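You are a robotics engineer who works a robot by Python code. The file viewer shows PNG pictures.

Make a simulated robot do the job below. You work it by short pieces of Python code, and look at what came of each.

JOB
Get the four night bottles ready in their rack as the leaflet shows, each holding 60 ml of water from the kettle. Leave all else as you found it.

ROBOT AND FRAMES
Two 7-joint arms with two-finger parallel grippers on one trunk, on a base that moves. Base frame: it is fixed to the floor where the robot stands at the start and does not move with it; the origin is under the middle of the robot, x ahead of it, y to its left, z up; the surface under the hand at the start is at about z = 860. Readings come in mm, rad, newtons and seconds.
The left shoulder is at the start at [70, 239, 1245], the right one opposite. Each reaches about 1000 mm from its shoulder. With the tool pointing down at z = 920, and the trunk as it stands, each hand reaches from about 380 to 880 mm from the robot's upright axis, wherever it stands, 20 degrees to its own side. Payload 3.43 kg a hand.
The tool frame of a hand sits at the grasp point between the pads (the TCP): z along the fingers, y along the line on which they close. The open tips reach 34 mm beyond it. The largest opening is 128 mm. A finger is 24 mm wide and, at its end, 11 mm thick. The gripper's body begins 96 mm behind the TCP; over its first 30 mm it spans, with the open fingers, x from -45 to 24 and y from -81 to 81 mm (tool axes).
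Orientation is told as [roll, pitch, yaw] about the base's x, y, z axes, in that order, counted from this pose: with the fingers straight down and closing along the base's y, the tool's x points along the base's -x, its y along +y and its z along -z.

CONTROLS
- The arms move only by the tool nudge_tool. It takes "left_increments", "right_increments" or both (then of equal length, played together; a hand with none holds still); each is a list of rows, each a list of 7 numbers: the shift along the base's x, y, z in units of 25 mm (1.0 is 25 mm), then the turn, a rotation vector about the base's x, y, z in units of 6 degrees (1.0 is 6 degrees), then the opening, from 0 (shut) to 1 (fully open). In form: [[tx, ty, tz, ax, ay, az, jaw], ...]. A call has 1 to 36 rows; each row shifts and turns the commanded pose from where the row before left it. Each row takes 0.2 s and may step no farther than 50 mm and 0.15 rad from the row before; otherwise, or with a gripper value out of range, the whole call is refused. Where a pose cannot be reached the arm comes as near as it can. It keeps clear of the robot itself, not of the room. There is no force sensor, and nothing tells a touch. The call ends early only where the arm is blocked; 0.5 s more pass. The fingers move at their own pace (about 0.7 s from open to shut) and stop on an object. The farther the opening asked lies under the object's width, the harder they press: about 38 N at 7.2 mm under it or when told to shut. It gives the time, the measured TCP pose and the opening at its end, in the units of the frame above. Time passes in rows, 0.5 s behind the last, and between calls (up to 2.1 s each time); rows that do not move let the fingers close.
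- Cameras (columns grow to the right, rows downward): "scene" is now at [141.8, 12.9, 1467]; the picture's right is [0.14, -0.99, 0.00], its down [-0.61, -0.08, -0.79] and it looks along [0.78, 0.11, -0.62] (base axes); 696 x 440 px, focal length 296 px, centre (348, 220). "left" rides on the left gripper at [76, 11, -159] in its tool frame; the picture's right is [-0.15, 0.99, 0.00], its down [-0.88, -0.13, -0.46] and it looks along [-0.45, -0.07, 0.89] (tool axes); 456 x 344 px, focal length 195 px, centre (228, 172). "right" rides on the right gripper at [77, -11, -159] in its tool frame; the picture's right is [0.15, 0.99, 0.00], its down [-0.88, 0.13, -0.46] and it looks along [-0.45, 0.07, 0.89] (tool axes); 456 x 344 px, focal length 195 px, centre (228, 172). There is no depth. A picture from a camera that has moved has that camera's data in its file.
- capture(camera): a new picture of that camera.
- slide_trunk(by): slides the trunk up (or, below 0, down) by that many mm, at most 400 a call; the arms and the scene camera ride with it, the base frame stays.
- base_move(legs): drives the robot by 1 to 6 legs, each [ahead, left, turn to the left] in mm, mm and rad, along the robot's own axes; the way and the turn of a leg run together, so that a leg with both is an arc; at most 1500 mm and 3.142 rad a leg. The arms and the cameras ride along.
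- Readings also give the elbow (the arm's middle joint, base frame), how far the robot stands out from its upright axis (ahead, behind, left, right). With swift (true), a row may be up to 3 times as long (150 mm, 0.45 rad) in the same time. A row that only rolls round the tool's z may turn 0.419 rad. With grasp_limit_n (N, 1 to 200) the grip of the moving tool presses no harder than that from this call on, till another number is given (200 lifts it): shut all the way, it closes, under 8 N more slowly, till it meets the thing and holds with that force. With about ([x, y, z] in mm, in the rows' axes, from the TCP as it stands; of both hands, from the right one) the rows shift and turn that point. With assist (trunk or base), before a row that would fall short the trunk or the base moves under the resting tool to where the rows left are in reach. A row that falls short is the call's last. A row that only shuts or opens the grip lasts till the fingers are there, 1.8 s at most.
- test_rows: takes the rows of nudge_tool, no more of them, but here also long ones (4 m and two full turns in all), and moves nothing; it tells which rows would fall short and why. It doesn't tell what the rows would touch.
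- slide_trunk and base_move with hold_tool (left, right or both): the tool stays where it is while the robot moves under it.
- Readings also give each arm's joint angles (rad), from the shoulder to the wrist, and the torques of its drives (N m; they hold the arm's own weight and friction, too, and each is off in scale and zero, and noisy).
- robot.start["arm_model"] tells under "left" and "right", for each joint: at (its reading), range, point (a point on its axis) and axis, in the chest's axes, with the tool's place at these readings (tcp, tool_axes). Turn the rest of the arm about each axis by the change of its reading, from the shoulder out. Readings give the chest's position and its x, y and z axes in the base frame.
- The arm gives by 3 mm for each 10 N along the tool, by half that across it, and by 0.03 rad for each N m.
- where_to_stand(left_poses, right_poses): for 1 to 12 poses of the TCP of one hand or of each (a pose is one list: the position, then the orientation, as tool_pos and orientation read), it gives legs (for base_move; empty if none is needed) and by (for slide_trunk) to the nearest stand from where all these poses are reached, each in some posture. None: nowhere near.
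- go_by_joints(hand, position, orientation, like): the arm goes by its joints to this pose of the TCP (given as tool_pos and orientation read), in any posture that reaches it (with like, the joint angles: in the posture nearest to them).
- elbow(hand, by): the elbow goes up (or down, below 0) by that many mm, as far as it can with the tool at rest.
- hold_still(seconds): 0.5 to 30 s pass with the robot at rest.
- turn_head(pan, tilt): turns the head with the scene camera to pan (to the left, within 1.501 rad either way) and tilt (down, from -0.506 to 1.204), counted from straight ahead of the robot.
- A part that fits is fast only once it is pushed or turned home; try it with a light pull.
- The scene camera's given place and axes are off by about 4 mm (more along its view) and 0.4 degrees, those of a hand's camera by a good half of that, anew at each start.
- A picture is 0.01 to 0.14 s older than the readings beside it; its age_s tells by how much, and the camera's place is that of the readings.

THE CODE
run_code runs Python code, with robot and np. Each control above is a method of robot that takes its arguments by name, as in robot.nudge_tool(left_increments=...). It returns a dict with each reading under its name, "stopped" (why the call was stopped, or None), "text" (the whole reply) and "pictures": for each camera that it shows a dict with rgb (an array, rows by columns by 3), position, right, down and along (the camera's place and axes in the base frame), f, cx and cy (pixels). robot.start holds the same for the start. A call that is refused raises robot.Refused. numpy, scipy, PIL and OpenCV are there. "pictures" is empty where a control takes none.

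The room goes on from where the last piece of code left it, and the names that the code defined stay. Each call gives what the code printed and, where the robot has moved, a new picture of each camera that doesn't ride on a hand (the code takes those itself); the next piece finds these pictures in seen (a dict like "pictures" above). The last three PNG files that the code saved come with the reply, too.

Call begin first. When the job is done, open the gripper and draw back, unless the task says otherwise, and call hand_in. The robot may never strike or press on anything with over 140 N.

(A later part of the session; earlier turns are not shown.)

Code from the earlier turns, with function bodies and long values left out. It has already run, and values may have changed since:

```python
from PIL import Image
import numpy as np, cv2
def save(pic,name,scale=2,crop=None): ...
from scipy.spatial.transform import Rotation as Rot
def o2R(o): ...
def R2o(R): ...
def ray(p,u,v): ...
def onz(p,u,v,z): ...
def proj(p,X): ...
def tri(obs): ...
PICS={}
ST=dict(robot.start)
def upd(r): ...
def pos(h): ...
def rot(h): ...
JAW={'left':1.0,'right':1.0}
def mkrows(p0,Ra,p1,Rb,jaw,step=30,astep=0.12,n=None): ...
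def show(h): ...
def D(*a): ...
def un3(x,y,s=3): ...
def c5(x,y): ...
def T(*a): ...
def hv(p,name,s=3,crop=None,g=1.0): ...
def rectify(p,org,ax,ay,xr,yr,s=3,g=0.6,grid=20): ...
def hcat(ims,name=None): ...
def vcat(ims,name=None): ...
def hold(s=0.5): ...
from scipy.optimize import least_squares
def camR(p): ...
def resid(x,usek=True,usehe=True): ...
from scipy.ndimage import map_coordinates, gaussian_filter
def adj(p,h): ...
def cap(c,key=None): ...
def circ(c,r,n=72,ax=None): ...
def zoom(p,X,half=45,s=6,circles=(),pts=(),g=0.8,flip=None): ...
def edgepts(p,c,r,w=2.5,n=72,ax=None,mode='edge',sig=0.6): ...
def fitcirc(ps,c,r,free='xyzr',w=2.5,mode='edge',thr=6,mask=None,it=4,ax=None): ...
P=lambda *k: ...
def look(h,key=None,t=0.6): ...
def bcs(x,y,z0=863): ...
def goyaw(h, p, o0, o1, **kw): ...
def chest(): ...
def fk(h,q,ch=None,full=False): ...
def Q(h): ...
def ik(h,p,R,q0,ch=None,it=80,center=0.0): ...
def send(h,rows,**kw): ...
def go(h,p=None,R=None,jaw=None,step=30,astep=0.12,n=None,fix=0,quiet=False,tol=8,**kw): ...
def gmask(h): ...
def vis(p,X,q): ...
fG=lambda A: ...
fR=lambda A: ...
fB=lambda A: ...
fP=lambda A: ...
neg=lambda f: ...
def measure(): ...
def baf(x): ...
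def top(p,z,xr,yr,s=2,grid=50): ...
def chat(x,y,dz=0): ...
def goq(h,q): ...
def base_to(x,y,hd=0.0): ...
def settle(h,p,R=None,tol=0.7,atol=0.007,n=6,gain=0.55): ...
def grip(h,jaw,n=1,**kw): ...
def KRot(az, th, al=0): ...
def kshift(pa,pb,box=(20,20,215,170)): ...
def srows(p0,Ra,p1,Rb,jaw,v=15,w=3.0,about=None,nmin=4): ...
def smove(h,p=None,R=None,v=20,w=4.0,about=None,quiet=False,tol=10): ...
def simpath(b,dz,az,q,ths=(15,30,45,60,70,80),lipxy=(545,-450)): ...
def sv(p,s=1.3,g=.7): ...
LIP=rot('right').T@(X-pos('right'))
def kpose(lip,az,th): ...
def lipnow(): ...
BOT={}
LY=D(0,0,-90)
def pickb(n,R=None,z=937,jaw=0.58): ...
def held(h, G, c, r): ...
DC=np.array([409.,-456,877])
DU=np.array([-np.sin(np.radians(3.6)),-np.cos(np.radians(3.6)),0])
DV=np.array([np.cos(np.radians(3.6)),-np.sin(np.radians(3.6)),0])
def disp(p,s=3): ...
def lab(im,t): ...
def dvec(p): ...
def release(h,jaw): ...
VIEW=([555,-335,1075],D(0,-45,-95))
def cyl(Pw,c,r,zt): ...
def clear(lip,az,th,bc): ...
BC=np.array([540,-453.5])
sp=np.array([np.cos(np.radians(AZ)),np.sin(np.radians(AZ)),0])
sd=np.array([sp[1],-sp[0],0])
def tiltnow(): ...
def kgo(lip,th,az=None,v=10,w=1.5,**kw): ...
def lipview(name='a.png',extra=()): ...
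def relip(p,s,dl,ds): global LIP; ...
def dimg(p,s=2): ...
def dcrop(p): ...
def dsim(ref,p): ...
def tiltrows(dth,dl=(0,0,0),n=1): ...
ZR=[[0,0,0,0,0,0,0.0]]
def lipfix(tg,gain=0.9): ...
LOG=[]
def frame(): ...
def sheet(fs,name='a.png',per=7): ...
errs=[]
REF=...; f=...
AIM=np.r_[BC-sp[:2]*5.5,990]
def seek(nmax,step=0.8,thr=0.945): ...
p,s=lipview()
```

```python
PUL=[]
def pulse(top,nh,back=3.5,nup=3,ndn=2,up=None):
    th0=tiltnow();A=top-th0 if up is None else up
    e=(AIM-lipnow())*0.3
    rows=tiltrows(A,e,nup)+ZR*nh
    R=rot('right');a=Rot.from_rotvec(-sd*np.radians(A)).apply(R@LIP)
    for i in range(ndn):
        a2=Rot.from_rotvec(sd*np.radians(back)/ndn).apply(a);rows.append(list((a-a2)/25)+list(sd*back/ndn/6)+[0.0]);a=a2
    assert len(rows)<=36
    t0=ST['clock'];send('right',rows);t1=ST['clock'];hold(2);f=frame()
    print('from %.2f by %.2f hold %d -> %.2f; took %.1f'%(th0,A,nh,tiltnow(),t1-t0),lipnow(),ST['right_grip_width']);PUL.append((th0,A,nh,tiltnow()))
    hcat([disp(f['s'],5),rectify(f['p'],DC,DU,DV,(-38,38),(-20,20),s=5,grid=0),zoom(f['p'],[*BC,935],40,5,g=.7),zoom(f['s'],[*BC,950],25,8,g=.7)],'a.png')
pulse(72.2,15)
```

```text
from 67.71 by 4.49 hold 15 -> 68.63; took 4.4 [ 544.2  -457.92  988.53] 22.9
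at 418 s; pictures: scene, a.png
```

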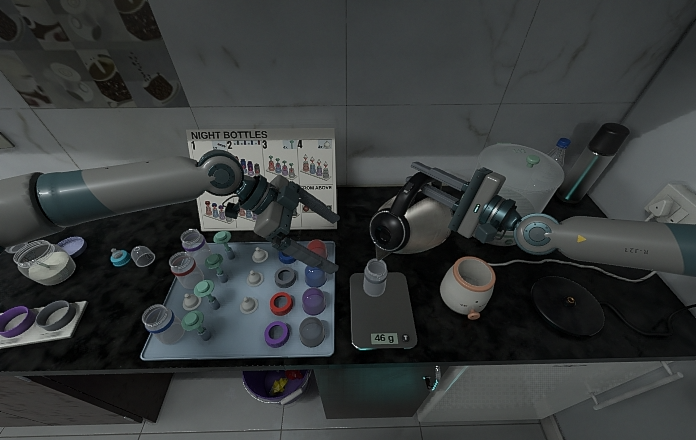

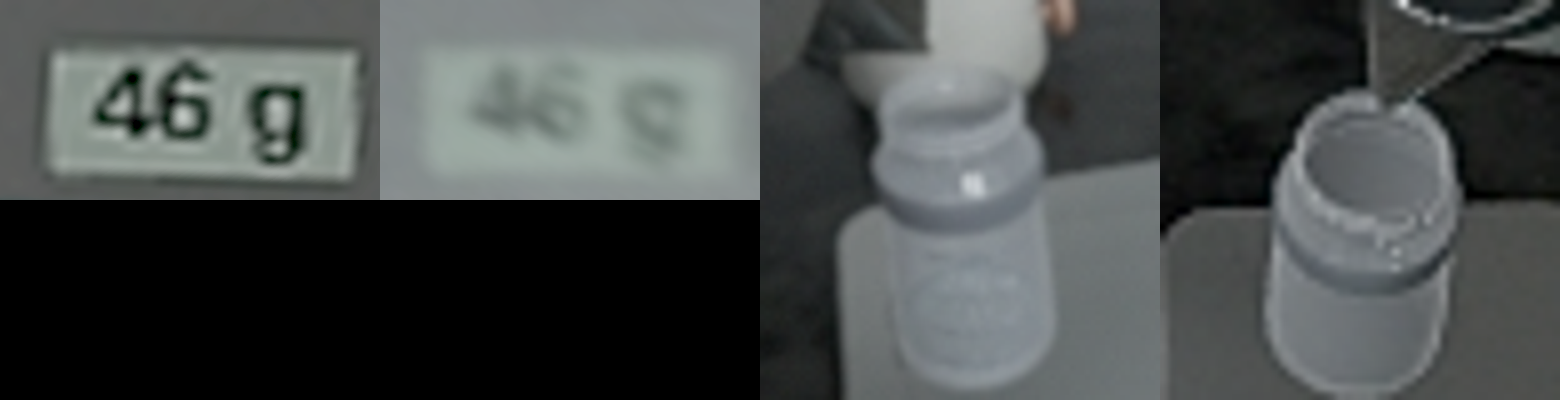

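```python
pulse(73.5,15)
```

```text
from 68.63 by 4.87 hold 15 -> 69.72; took 5.0 [ 544.3  -456.32  991.51] 22.9
at 425 s; pictures: scene, a.png
```

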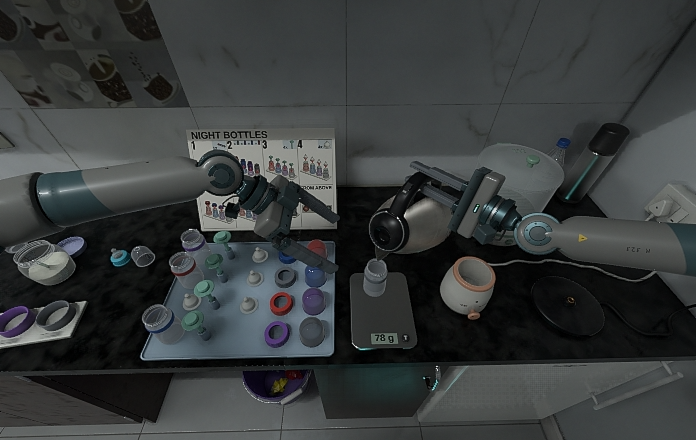

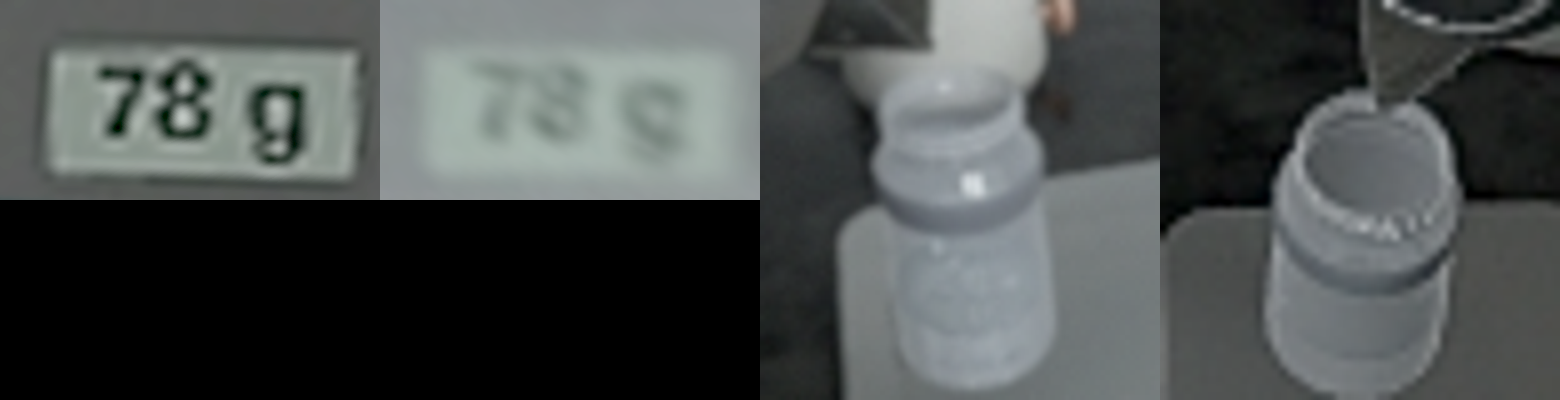

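```python
pulse(None,12,up=3.5)
```

```text
from 69.72 by 3.50 hold 12 -> 69.72; took 4.2 [ 542.8  -456.48  989.91] 22.9
at 431 s; pictures: scene, a.png
```

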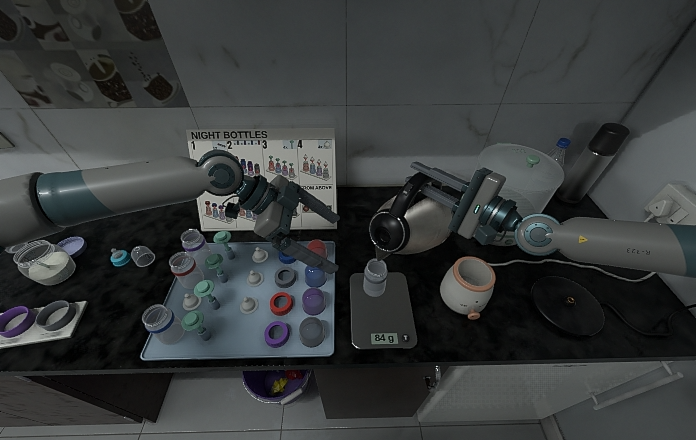

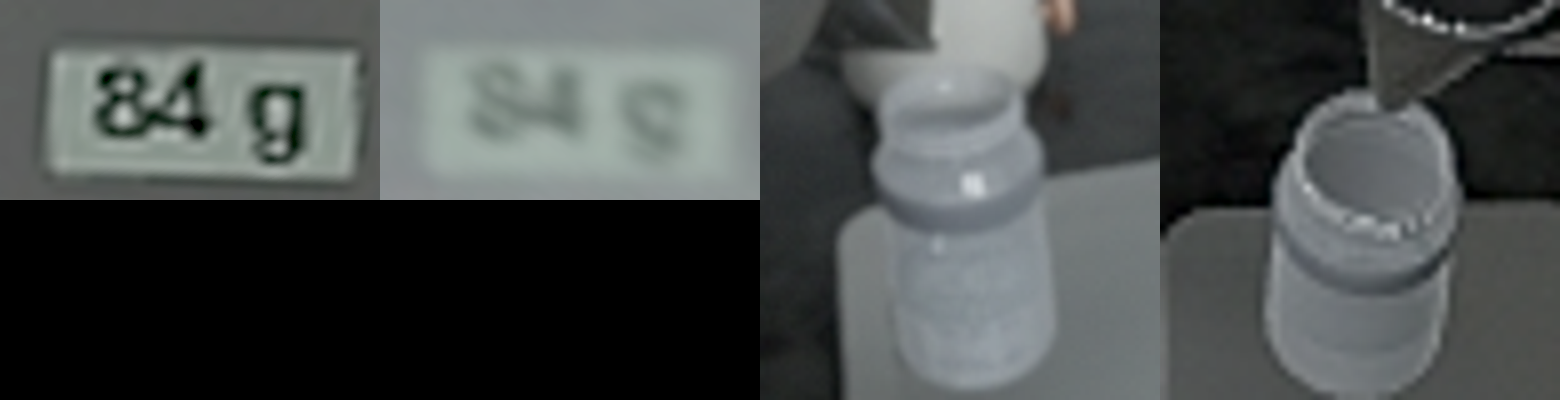

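```python
pulse(None,14,up=3.5)
```

```text
from 69.72 by 3.50 hold 14 -> 69.95; took 4.4 [ 542.05 -458.81  989.78] 22.9
at 438 s; pictures: scene, a.png
```

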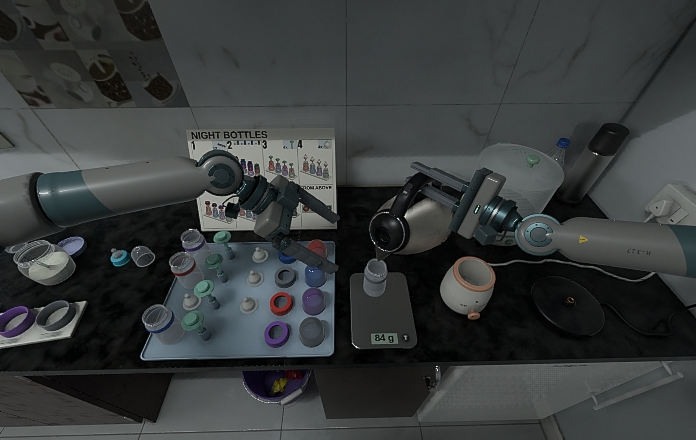

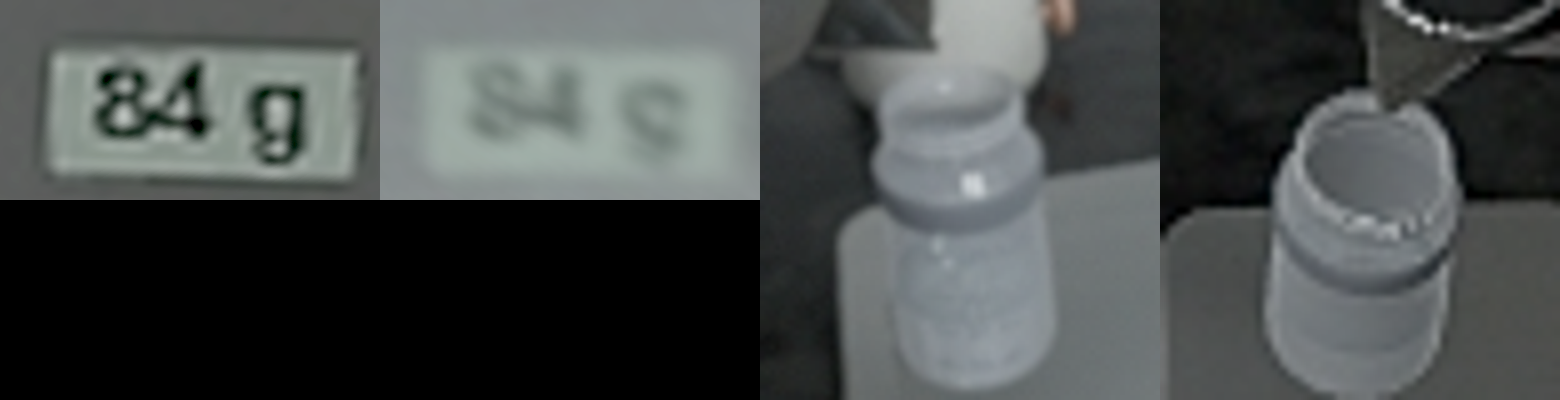

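```python
f=LOG[-1];f0=LOG[5]
vcat([hcat([zoom(g_['s'],[560,-480,880],45,7,g=.5),zoom(g_['p'],[560,-480,900],63,5,g=.6)]) for g_ in(f0,f)],'b.png')
pulse(None,4,up=3.75)
```

```text
from 69.95 by 3.75 hold 4 -> 70.23; took 2.4 [ 544.05 -457.3   989.73] 22.9
at 442 s; pictures: scene, b.png, a.png
```

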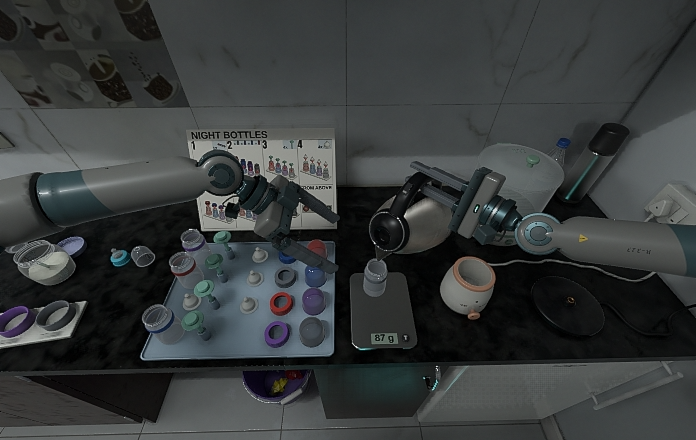

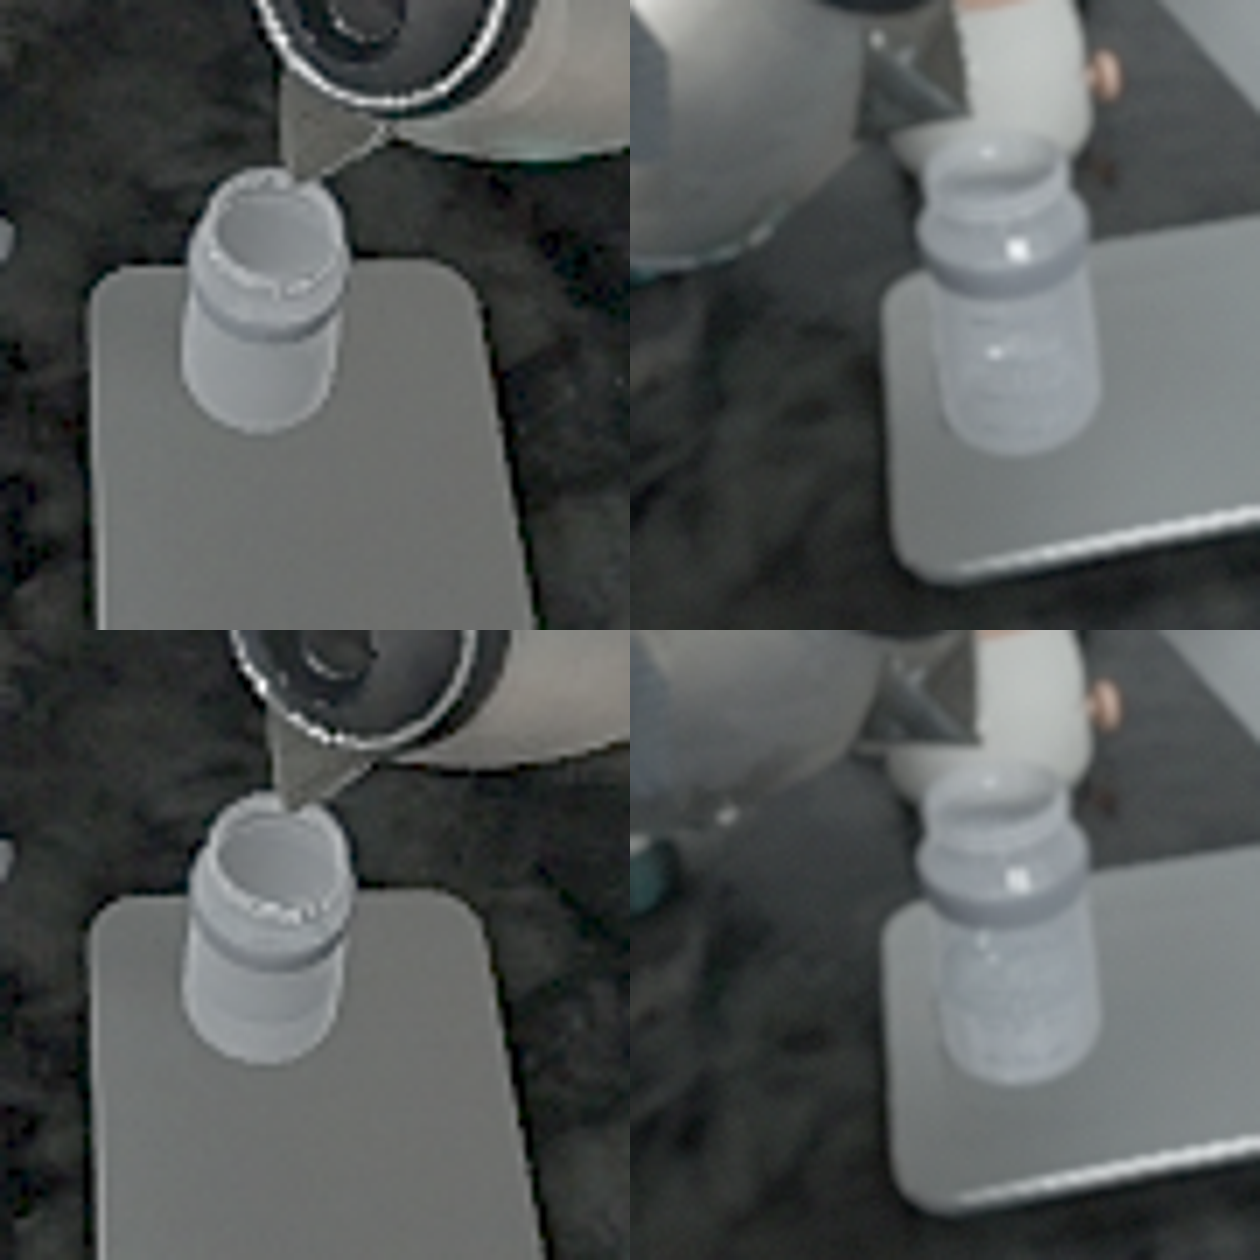

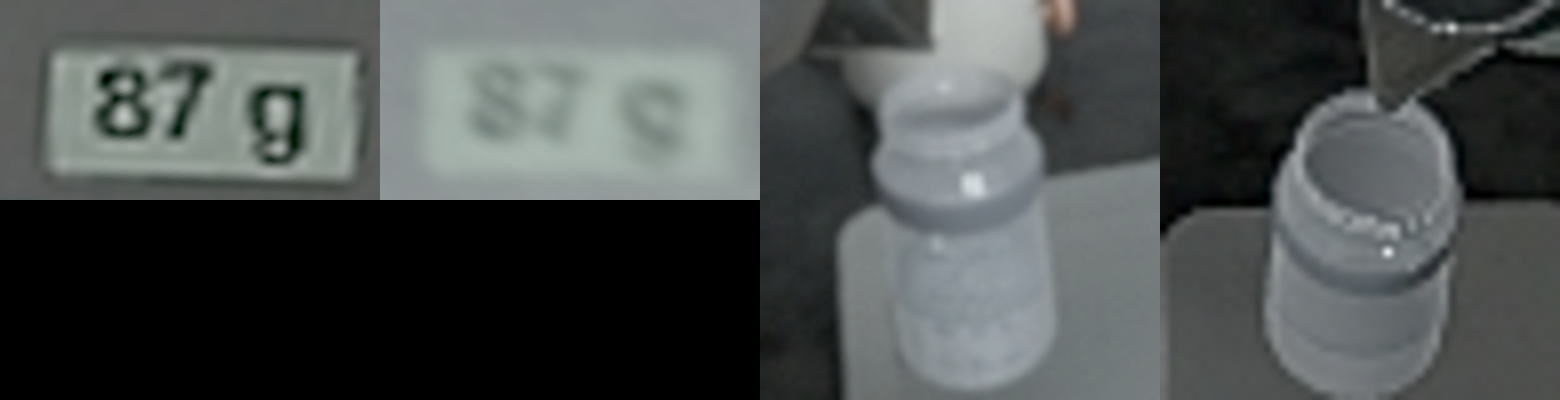

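```python
pulse(None,2,up=3.55)
```

```text
from 70.23 by 3.55 hold 2 -> 70.18; took 2.0 [ 543.29 -457.18  990.36] 22.9
at 446 s; pictures: scene, a.png
```

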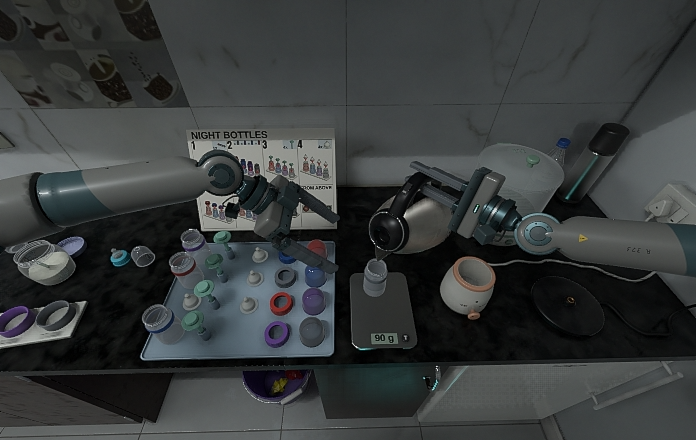

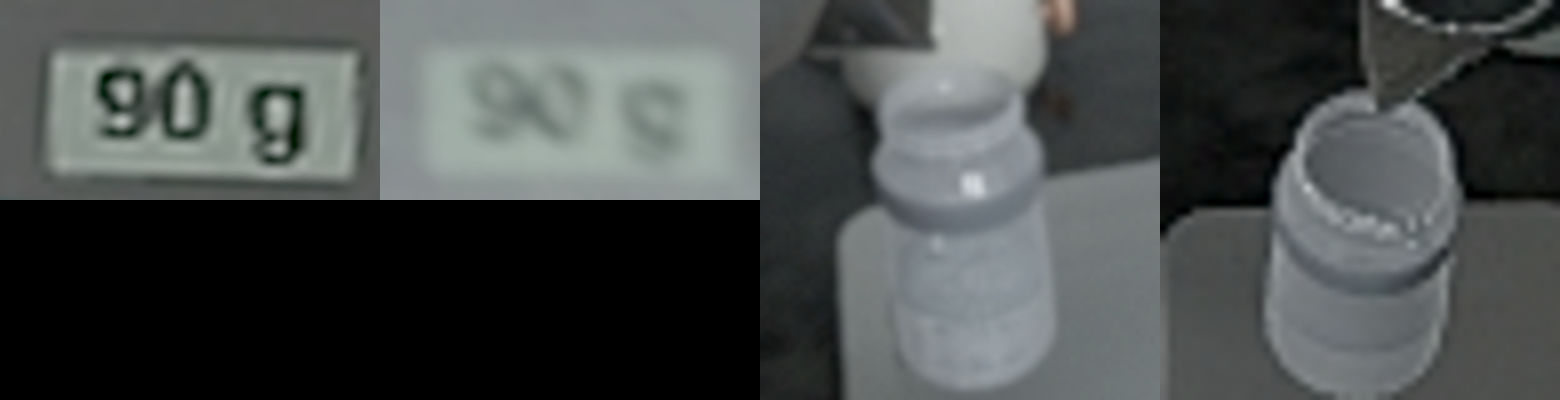

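```python
WATER={'grey':(28,90)}
send('right',tiltrows(-6,[0,0,6],4))
kgo([560,-480,1040],58)
cs=[([750,-875,870],120),([750,-875,910],128),([750,-875,1080],118)]
hcat([zoom(PICS['home_scene'],[750,-875,980],70,5,circles=cs,g=.6),zoom(PICS['sb3'],[750,-875,980],70,5,circles=cs,g=.6),zoom(PICS['s1'],[750,-875,980],70,5,circles=cs,g=.6)],'a.png')
zoom(PICS['w2'],[750,-800,930],110,3,circles=cs).save('b.png')
```

```text
right pos [ 668.  -605.  1178.5] ori deg [ 89.84  31.97 -48.19] w 22.9 q [ 1.21  1.22 -1.6   1.98 -1.58 -0.29 -1.26] elb [239.3, -971.0, 1282.4] t 449.9
at 450 s; pictures: scene, b.png
```

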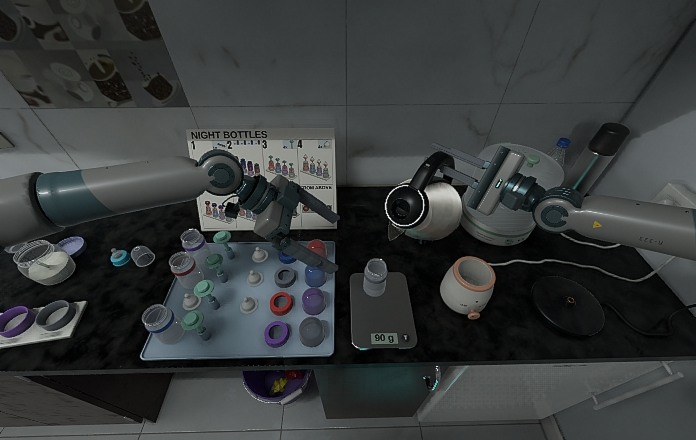

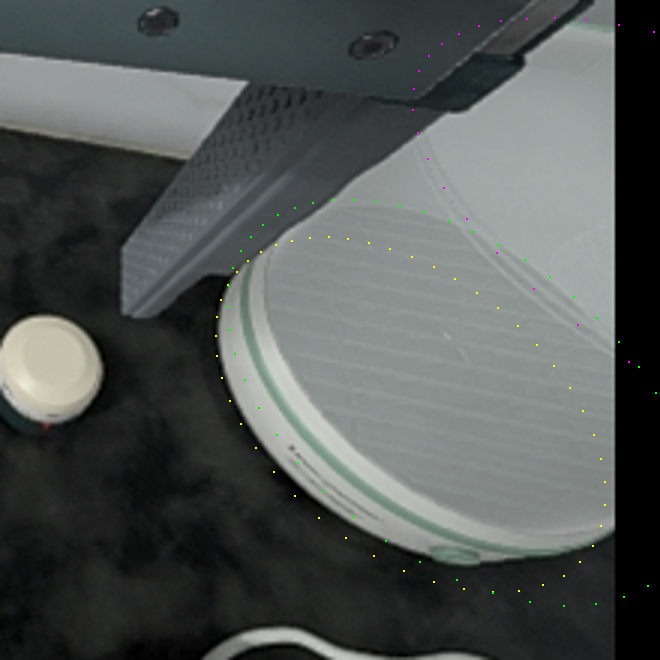

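```python
r=upd(robot.elbow(hand='right',by=70));show('right');print(r['stopped'])
KPARK=[600,-550,1070]
kgo(KPARK,55)
smove('left',[530,-200,1080],LY,v=25,w=5,quiet=True)
go('left',[528,250,1030],LY)
look('left','k10')
go('left',[520,400,1020],LY)
look('left','k11')
go('left',[560,400,1020],D(0,0,-30))
look('left','k12')
hcat([Image.fromarray(PICS[k]['rgb']).rotate(180).resize((684,516)) for k in('k10','k11','k12')],'a.png')
```

```text
right pos [ 667.2 -604.9 1179.3] ori deg [ 89.95  32.26 -48.19] w 22.9 q [ 1.64  1.16 -2.16  1.97 -1.51 -0.51 -1.24] elb [269.7, -960.3, 1348.6] t 451.5
None
right pos [ 713.1 -677.  1197.7] ori deg [ 90.36  34.95 -47.5 ] w 22.9 q [ 1.72  1.19 -2.17  1.75 -1.97 -0.51 -0.64] elb [264.8, -966.3, 1352.4] t 454.7
left pos [ 530.   251.4 1029.9] ori deg [ -0.11   0.34 -89.78] w 127.9 q [ 1.68  1.33 -1.93  1.62  1.58 -1.32 -1.29] elb [201.0, 308.0, 1354.4] t 462.1
left pos [ 521.3  401.5 1017.7] ori deg [ -0.4   -0.34 -90.41] w 127.9 q [ 1.57  1.32 -1.87  1.15  1.7  -1.3  -1.77] elb [199.3, 306.7, 1341.5] t 464.5
left pos [ 556.8  399.1 1020.2] ori deg [  0.23   0.29 -29.56] w 127.9 q [ 1.58  1.23 -1.89  1.03  1.73 -1.3  -0.74] elb [239.7, 295.5, 1339.7] t 467.5
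at 468 s; pictures: scene
```

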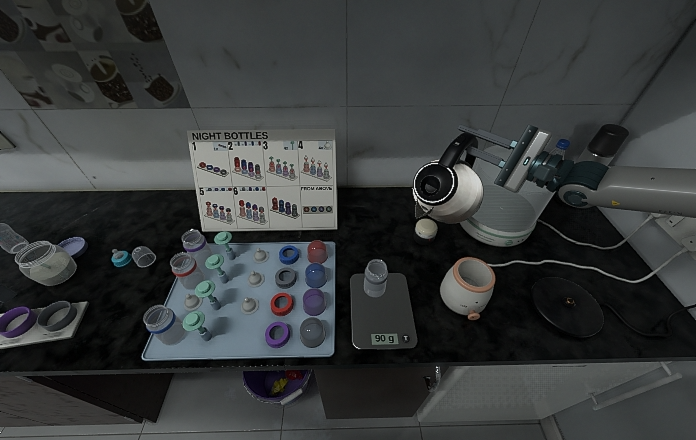

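```python
RING={}
k1=PICS['k1']
init={'grey':[529,311],'purple':onz(k1,*un3(811,774),896)[:2],'blue':onz(k1,*un3(651,815),896)[:2],'red':onz(k1,*un3(480,862),896)[:2]}
print(init)
FC={'grey':'edge','purple':fP,'blue':fB,'red':fR}
for n in init:
    ks=[k for k in('k10','k11','k12','k1') if 10<proj(PICS[k],[*init[n],896])[1]<200]
    x,e,m=fitcirc(P(*ks),[*init[n],896],32.7,'xyzr',mode=FC[n],w=3,thr=4,mask=vis);RING[n]=x;print(n,ks,x,e,m)
cs=[(RING[n][:3],RING[n][3]) for n in RING]
hcat([zoom(PICS[k],[228,100],110,3,circles=cs) for k in('k10','k11','k12')],'a.png')
```

```text
{'grey': [529, 311], 'purple': array([519.99, 401.29]), 'blue': array([513.06, 488.79]), 'red': array([504.68, 576.81])}
grey ['k10', 'k11', 'k12', 'k1'] [530.26 313.43 896.91  32.07] 0.3518165279338194 191
purple ['k11', 'k12', 'k1'] [521.57 399.03 880.25  35.26] 0.24913246211538836 216
blue ['k11', 'k12', 'k1'] [513.73 491.72 879.24  35.38] 0.13904280500292748 210
red ['k1'] [ 507.79  528.43 1055.28   18.04] 0.1260059786878807 71
at 468 s; pictures: a.png
```

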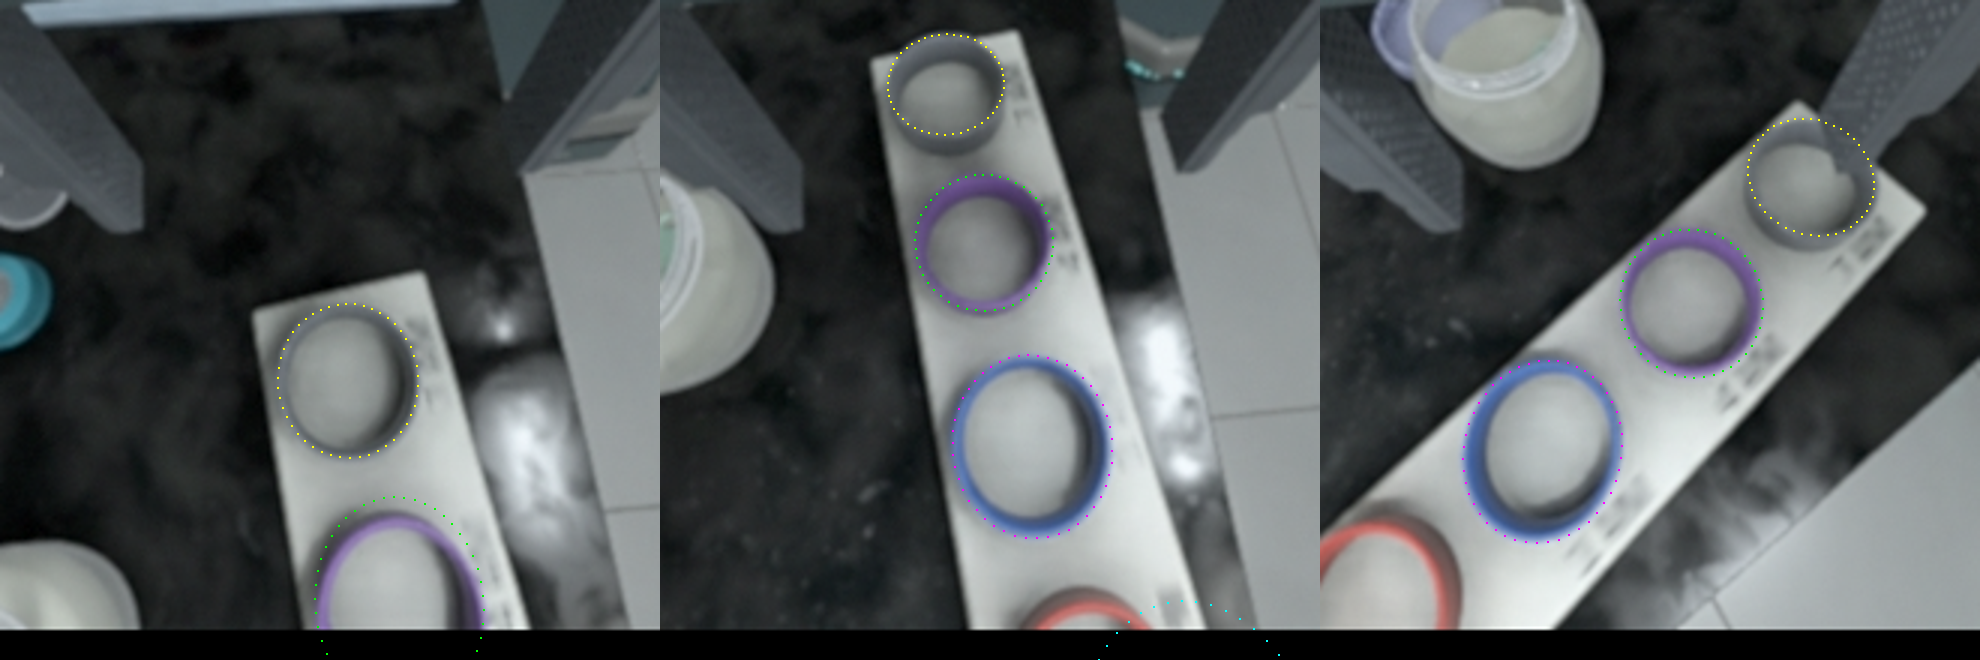

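```python
def hullpts(p,c,stack,n=72,ax=None):
    a=np.array([0,0,1.]) if ax is None else np.asarray(ax,float)
    X=np.vstack([circ(np.asarray(c,float)+a*z,r,360,ax) for z,r in stack]);uv=proj(p,X)
    t=np.arange(n)*2*np.pi/n;nr=np.c_[np.cos(t),np.sin(t)];j=(uv@nr.T).argmax(0)
    return uv[j],nr,X[j]
def search(p,uv,nr,w,mode,sig=0.6):
    ts=np.arange(-w-.5,w+.51,.125);S=uv[:,None]+ts[None,:,None]*nr[:,None]
    if 'sm' not in p: p['sm']=[gaussian_filter(p['rgb'][...,i].astype(float),sig) for i in range(3)]
    A=np.stack([map_coordinates(p['sm'][i],[S[...,1]-.5,S[...,0]-.5],order=3,mode='nearest') for i in range(3)],-1)
    if mode=='edge': G=np.linalg.norm(A[:,8:]-A[:,:-8],axis=-1)
    else: F=mode(A);G=F[:,:-8]-F[:,8:]
    j=G.argmax(1);t=ts[4:-4][j];H,W=p['rgb'].shape[:2]
    ok=(j>0)&(j<G.shape[1]-1)&(uv[:,0]>3)&(uv[:,1]>3)&(uv[:,0]<W-3)&(uv[:,1]<H-3)
    return uv+t[:,None]*nr,G.max(1)*ok
def fithull(ps,c,stack,free='xy',w=3,mode='edge',thr=4,mask=vis,ax=None,it=4):
    x=np.r_[np.array(c,float),0.];idx=['xyzr'.index(k) for k in free]
    st=lambda z:[(a,b+z[3]) for a,b in stack]
    for i in range(it):
        E=[]
        for p in ps:
            uv,nr,X=hullpts(p,x[:3],st(x),ax=ax);q,g=search(p,uv,nr,w if i<2 else min(w,1.5),mode);m=g>thr
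            if mask is not None: m&=mask(p,X,q)
            E.append((q,nr,m))
        def f(y):
            z=x.copy();z[idx]=y
            return np.concatenate([np.sum((hullpts(p,z[:3],st(z),ax=ax)[0]-q)*nr,1)[m] for p,(q,nr,m) in zip(ps,E)])
        s_=least_squares(f,x[idx]+1e-3,loss='cauchy',f_scale=0.35,diff_step=None,x_scale=1.0);x[idx]=s_.x
    return x,round(float(np.median(np.abs(s_.fun))),2),len(s_.fun)
RS=[(28,32.6),(0,32.6)]
for n in init:
    ks=[k for k in('k10','k11','k12','k1') if 25<proj(PICS[k],[*init[n],896])[1]<200]
    for k in ks: print('  ',k,fithull(P(k),[*init[n],868],RS,'xyr',mode=FC[n]))
    x,e,m=fithull(P(*ks),[*init[n],868],RS,'xyr',mode=FC[n]);RING[n]=x[:2];print(n,ks,x,e,m)
print(fithull(P('v1','v2','v3'),[529,311,868],RS,'xyzr'))
```

```text
k10 (array([530.29, 313.41, 868.  ,  -0.47]), 0.16, 71)
   k11 (array([529.73, 313.42, 868.  ,   0.54]), 0.16, 67)
   k12 (array([528.21, 312.53, 868.  ,  -0.13]), 0.12, 47)
   k1 (array([529.5 , 310.45, 868.  ,   0.43]), 0.26, 59)
grey ['k10', 'k11', 'k12', 'k1'] [528.91 312.52 868.     0.16] 0.39 230
   k11 (array([522.07, 402.11, 868.  ,  -0.05]), 0.39, 72)
   k12 (array([520.49, 401.13, 868.  ,   0.5 ]), 0.13, 72)
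   k1 (array([520.68, 399.95, 868.  ,   0.48]), 0.24, 72)
purple ['k11', 'k12', 'k1'] [520.74 400.7  868.     0.62] 0.26 200
   k11 (array([514.79, 491.22, 868.  ,   0.74]), 0.12, 72)
   k12 (array([512.87, 489.38, 868.  ,   0.64]), 0.13, 72)
   k1 (array([513.18, 488.69, 868.  ,   0.98]), 0.02, 72)
blue ['k11', 'k12', 'k1'] [512.95 489.13 868.     0.78] 0.23 172
   k1 (array([505.49, 579.27, 868.  ,  -0.41]), 0.45, 72)
red ['k1'] [505.49 579.27 868.    -0.41] 0.45 72
(array([527.64, 311.91, 871.93,  -1.34]), 0.26, 182)
at 468 s; pictures: none, as the robot has not moved
```

```python
RING={'grey':np.array([528.8,312.3]),'purple':np.array([521,401.]),'blue':np.array([513.2,489.7]),'red':np.array([505.4,578.3])}
def fromscale():
    go('left',[535,-100,1060],LY,jaw=0.62,quiet=True)
    smove('left',[BC[0],BC[1],1045],LY,v=25,quiet=True)
    BOT['sc']=np.r_[BC,0];G=pickb('sc',z=951,jaw=0.6)
    smove('left',pos('left')+[0,0,115],LY,v=12,quiet=True);return G
G=fromscale()
def toring(n,z=1020):
    smove('left',[530,-100,1066],LY,v=20,quiet=True)
    smove('left',[*RING[n],1066],LY,v=26,quiet=True)
    smove('left',[*RING[n],z],LY,v=10)
toring('grey')
BS=[(2.5,27.0),(5,27.8),(60,27.9)]
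def near(p,X,q,lim=0.35):
    c=X.mean(0);d=(X-c)[:,:2];d=d/np.linalg.norm(d,axis=1)[:,None];u=p['tR'][:2,0];return (d@u>lim)&vis(p,X,q)
def ringcheck(n,depth=74,name='a.png',fit=True):
    p=look('left');Rt=p['tR']
    # tool point as this picture sees it
    tp=p['raw']['position']-Rt@np.array([76.8,11.6,-158.1]);bb=tp+Rt[:,2]*depth
    xb,eb,mb=fithull([p],bb,BS,'xy',ax=-Rt[:,2],mask=near,thr=3,w=2.5)
    xr,er,mr=fithull([p],[*RING[n],868],RS,'xy',mode=FC[n],mask=lambda p,X,q:near(p,X,q,0.1),w=2.5)
    print('tool-axis point',bb,'bottle',xb[:3],eb,mb,'ring',xr[:2],er,mr,'ring-bottle',xr[:2]-xb[:2],'ring-axis',xr[:2]-bb[:2])
    im=zoom(p,bb,60,7,circles=[(xb[:3]-Rt[:,2]*3,27.3,-Rt[:,2]),([*xr[:2],896],32.6),([*xr[:2],868],32.6),(xb[:3]-Rt[:,2]*64,28,-Rt[:,2])]);im.save(name)
    return xr[:2]-xb[:2],xr[:2]-bb[:2]
d=ringcheck('grey')
```

```text
left pos [ 540.2 -453.3  951.5] ori deg [ -0.23  -0.17 -90.18] w 77.0 q [ 1.42  0.01 -1.81  1.52  1.42 -1.32 -0.03] elb [494.9, -126.3, 1276.3] t 480.8
left width 59.8
left width 54.7
left pos [ 540.9 -453.8  949.8] ori deg [  0.06   0.06 -90.07] w 54.6 q [ 1.42  0.01 -1.81  1.52  1.42 -1.32 -0.03] elb [491.7, -126.8, 1277.8] t 482.7
left pos [ 529.5  313.5 1019.3] ori deg [  0.06  -0.06 -90.07] w 54.6 q [ 1.46  1.34 -1.7   1.44  1.58 -1.33 -1.48] elb [196.4, 308.3, 1337.0] t 499.8
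tool-axis point [529.74 312.98 945.37] bottle [530.34 314.94 945.37] 0.26 27 ring [529.34 314.22] 0.09 31 ring-bottle [-0.99 -0.72] ring-axis [-0.4   1.24]
at 500 s; pictures: scene, a.png
```

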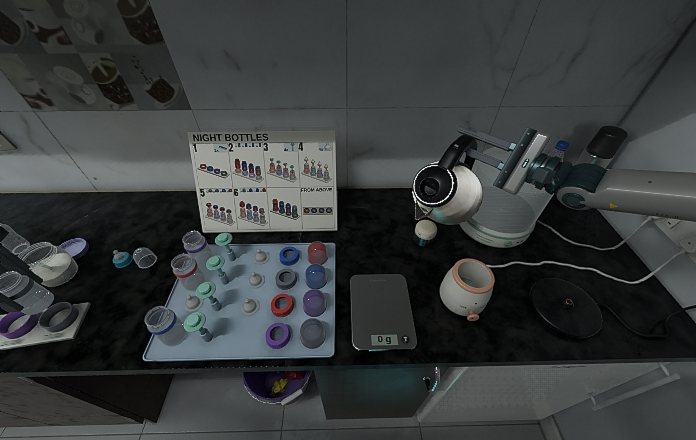

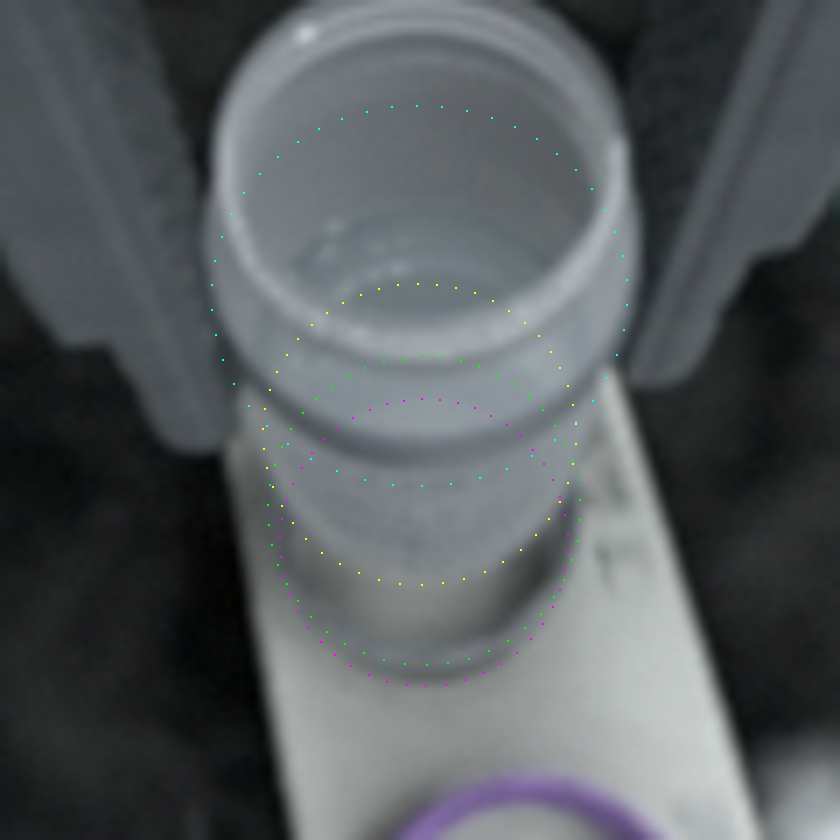

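```python
def rel(h,d,v=6,jaw=None):
    d=np.asarray(d,float);n=max(1,int(np.ceil(np.linalg.norm(d)/v)));return send(h,[list(d/n/25)+[0,0,0,JAW[h]]]*n)
rel('left',[-0.3,0.3,-44]);show('left')
d=ringcheck('grey');print(ST['left_joint torques'])
```

```text
left pos [529.  313.  976.5] ori deg [  0.06  -0.06 -90.07] w 54.6 q [ 1.34  1.32 -1.66  1.4   1.57 -1.25 -1.49] elb [201.9, 309.0, 1320.6] t 502.5
tool-axis point [528.04 313.18 900.87] bottle [528.31 314.7  900.87] 0.11 28 ring [532.08 313.27] 0.54 21 ring-bottle [ 3.77 -1.43] ring-axis [4.04 0.09]
[16.72, 6.08, 7.72, 0.34, 0.13, 0.26, -0.04]
at 503 s; pictures: scene, a.png
```

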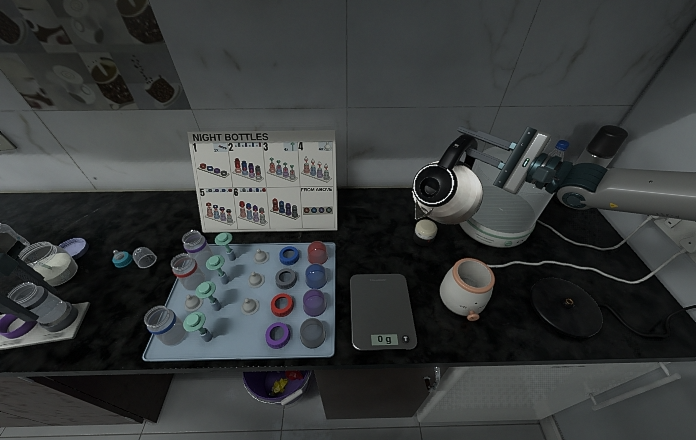

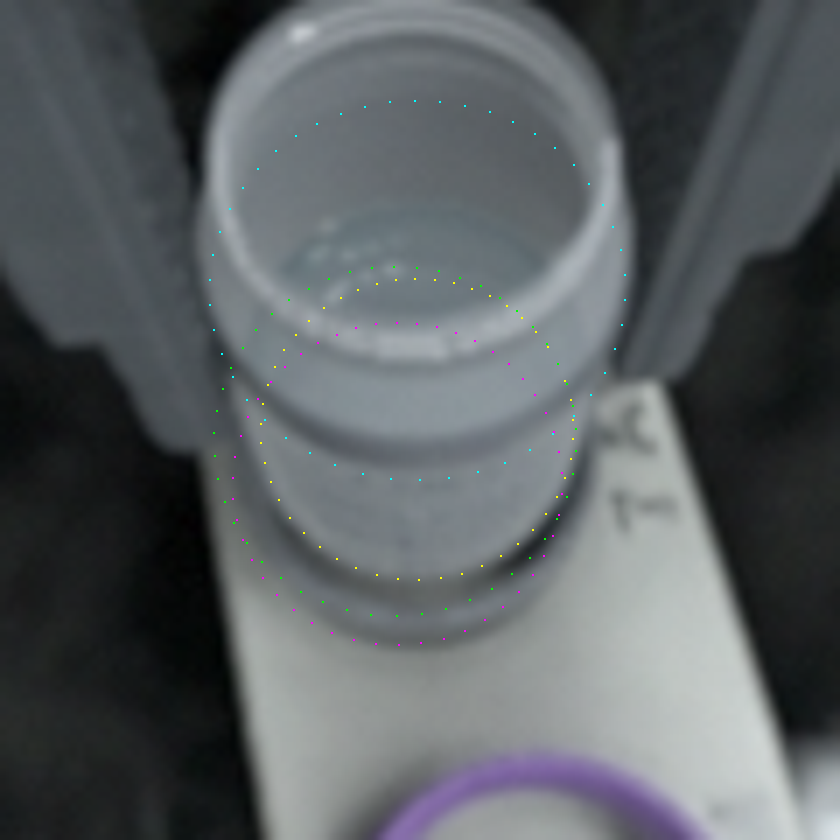

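```python
def fz(h,tq):
    # least-squares force at the tool from a torque change (arm joints 1-4)
    tp,tR,pts,axs=fk(h,Q(h),full=True);J=np.cross(axs,(tp-pts)/1000)
    W=np.array([1/.5,1/.5,1/.3,1/.3,1/.15,1/.15,0]);return -np.linalg.lstsq(J*W[:,None],np.asarray(tq)*W,rcond=None)[0]
def TQ(h): return np.array(ST[h+'_joint torques'])
def probe(h,steps,flim=5,t0=None,verbose=True):
    z0=pos(h)[2];t0=TQ(h) if t0 is None else t0;c=0
    for d in steps:
        rel(h,[0,0,-d],v=3);hold(0.5);c+=d;F=fz(h,TQ(h)-t0)
        if verbose: print('cmd %.1f'%(z0-c),pos(h),'F',F.round(1),'w',ST[h+'_grip_width'])
        if F[2]>flim: return True
    return False
probe('left',[4,4,4,8,6,3,2,2,2,2])
zoom(cap('left'),[228,130],70,5).save('a.png')
```

```text
cmd 972.5 [528.5 311.6 971.7] F [-0.1 -0.1  0.2] w 54.6
cmd 968.5 [528.3 312.6 966.9] F [ 0.3 -0.3 -0.1] w 54.6
cmd 964.5 [529.7 311.2 961.4] F [0.6 0.9 0.1] w 54.6
cmd 956.5 [530.1 313.4 955.6] F [ 0.3 -0.3  0. ] w 54.6
cmd 950.5 [531.1 313.2 949.2] F [ 0.4 -0.4 -0.4] w 54.6
cmd 947.5 [528.6 312.  947. ] F [ 0.5 -0.6 -0.7] w 54.6
cmd 945.5 [529.4 311.  944.6] F [ 0.4 -0.1  0. ] w 54.6
cmd 943.5 [529.1 311.  944.1] F [ 0.6 -0.3  4.3] w 54.6
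cmd 941.5 [529.1 311.  944.1] F [-0.  -0.1  7. ] w 54.6
at 514 s; pictures: scene, a.png
```

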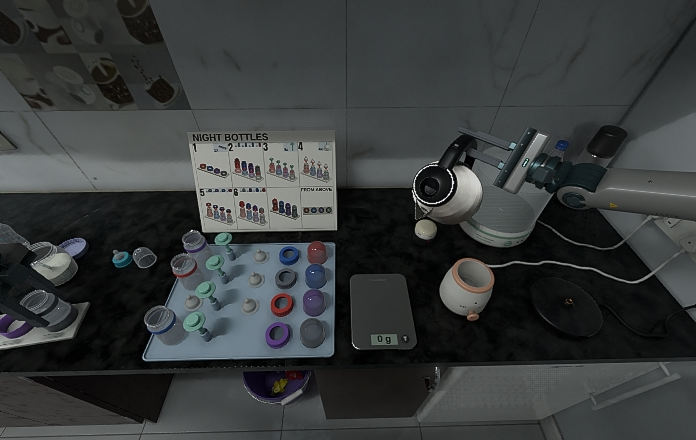

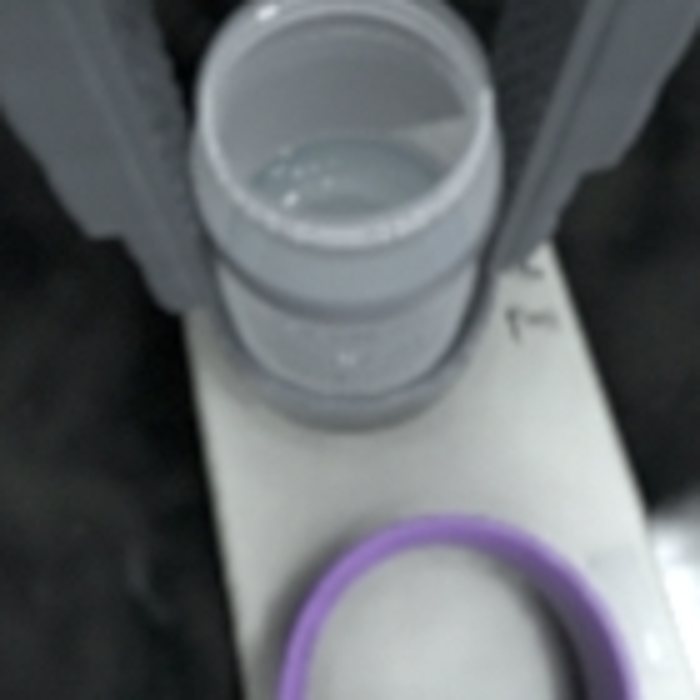

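```python
rel('left',[0,0,1.5]);release('left',0.62)
smove('left',pos('left')+[0,0,100],LY,v=15,quiet=True)
p=look('left');im1=zoom(p,[*RING['grey'],920],60,5)
def toscale(n,R=None,jaw=0.58):
    R=LY if R is None else R;b=BOT[n]
    go('left',[b[0],b[1],1045],R,jaw=jaw,quiet=True);settle('left',[b[0],b[1],1045],R,tol=1.5)
    p=look('left');im=zoom(p,[b[0],b[1],930],60,5,circles=[([b[0],b[1],958],22.4),([b[0],b[1],927],28),([b[0],b[1],866],27.5)])
    return im
im2=toscale('blue');hcat([im1,im2],'a.png')
```

```text
left width 58.8
left width 79.7
at 522 s; pictures: scene, a.png
```

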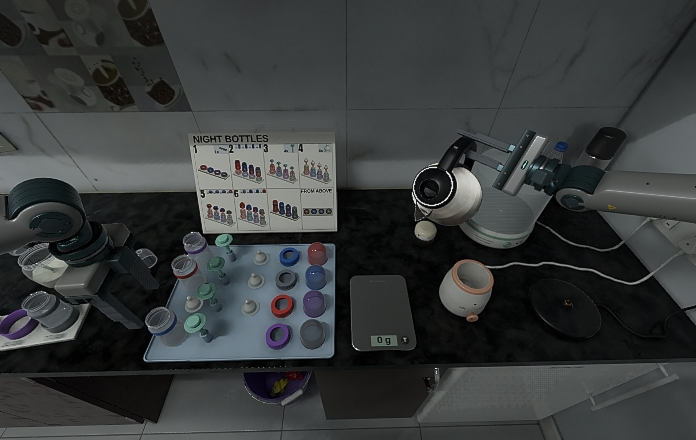

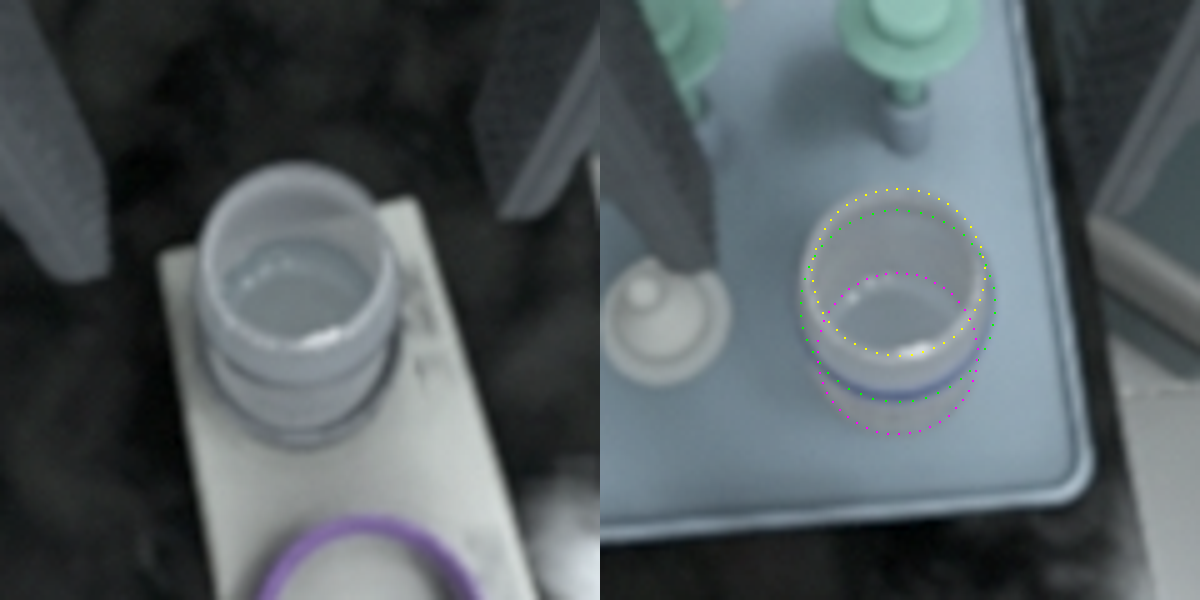

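```python
BOT['blue'][0]+=0.6
def onscale(R=None):
    smove('left',pos('left')+[0,0,125],rot('left'),v=15,quiet=True)
    smove('left',[BC[0],BC[1],1050],LY,v=25,w=5,quiet=True)
    smove('left',[BC[0],BC[1],962],LY,v=10,quiet=True);settle('left',[BC[0],BC[1],960],LY,tol=1.3,n=3)
    rel('left',[0,0,-2]);hold(0.5)
    probe('left',[4,2,1.5,1.5,1.5,1.5,1.5],flim=2.5)
    release('left',0.62)
    smove('left',pos('left')+[0,0,90],LY,v=15,quiet=True)
    pv=look('left','sb1');JAW['left']=1.0
    smove('left',*VIEW,v=20,w=5,quiet=True)
    p=look('left','sb2');s=cap('scene','sb3')
    cs=[([*BC,973],22.4),([*BC,941],28),([*BC,880],27.5)]
    hcat([zoom(q,[540,-453,930],h_,sc,circles=cs) for q,h_,sc in((pv,45,5),(p,45,5),(s,25,9))]+[disp(s,5)],'b.png')
G=pickb('blue');onscale()
kgo([*(AIM[:2]),1030],58);kgo(AIM+[0,0,2],66,v=6,w=1.2);hold(1);print(lipnow(),tiltnow(),ST['right_grip_width'])
p,s=lipview()
```

```text
left pos [469.1  34.6 937.2] ori deg [ -0.06  -0.06 -90.01] w 74.6 q [ 1.17  1.16 -1.6   2.08  1.23 -1.3  -0.61] elb [250.6, 280.1, 1275.8] t 527.3
left width 59.6
left width 54.6
left pos [469.2  36.  936. ] ori deg [ -0.29   0.11 -89.95] w 54.6 q [ 1.18  1.16 -1.6   2.07  1.23 -1.31 -0.62] elb [254.1, 279.8, 1273.7] t 529.4
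cmd 955.2 [ 539.6 -452.   956.8] F [0.3 0.3 0.1] w 54.6
cmd 953.2 [ 540.  -450.9  953.8] F [0.2 0.1 0.2] w 54.6
cmd 951.7 [ 539.3 -452.3  953.9] F [0.3 0.3 0.1] w 54.6
cmd 950.2 [ 539.3 -452.3  953.9] F [ 0.2  0.1 -0.1] w 54.6
cmd 948.7 [ 540.2 -451.4  950.2] F [-0.2 -0.2  2.3] w 54.6
cmd 947.2 [ 540.1 -451.1  950.2] F [ 0.3 -1.3  5.7] w 54.6
left width 58.7
left width 79.2
right pos [ 650.1 -581.3 1166.8] ori deg [ 89.9   32.14 -47.78] w 23.2 q [ 1.45  1.18 -1.94  2.04 -1.39 -0.45 -1.43] elb [259.8, -965.4, 1313.4] t 562.0
right pos [ 638.9 -561.7 1150.8] ori deg [ 90.13  24.35 -48.36] w 23.2 q [ 1.41  1.15 -1.97  2.08 -1.3  -0.52 -1.7 ] elb [273.1, -955.9, 1302.4] t 564.6
[ 545.44 -453.6   993.46] 65.64887441921888 23.2
at 566 s; pictures: scene, b.png, a.png
```

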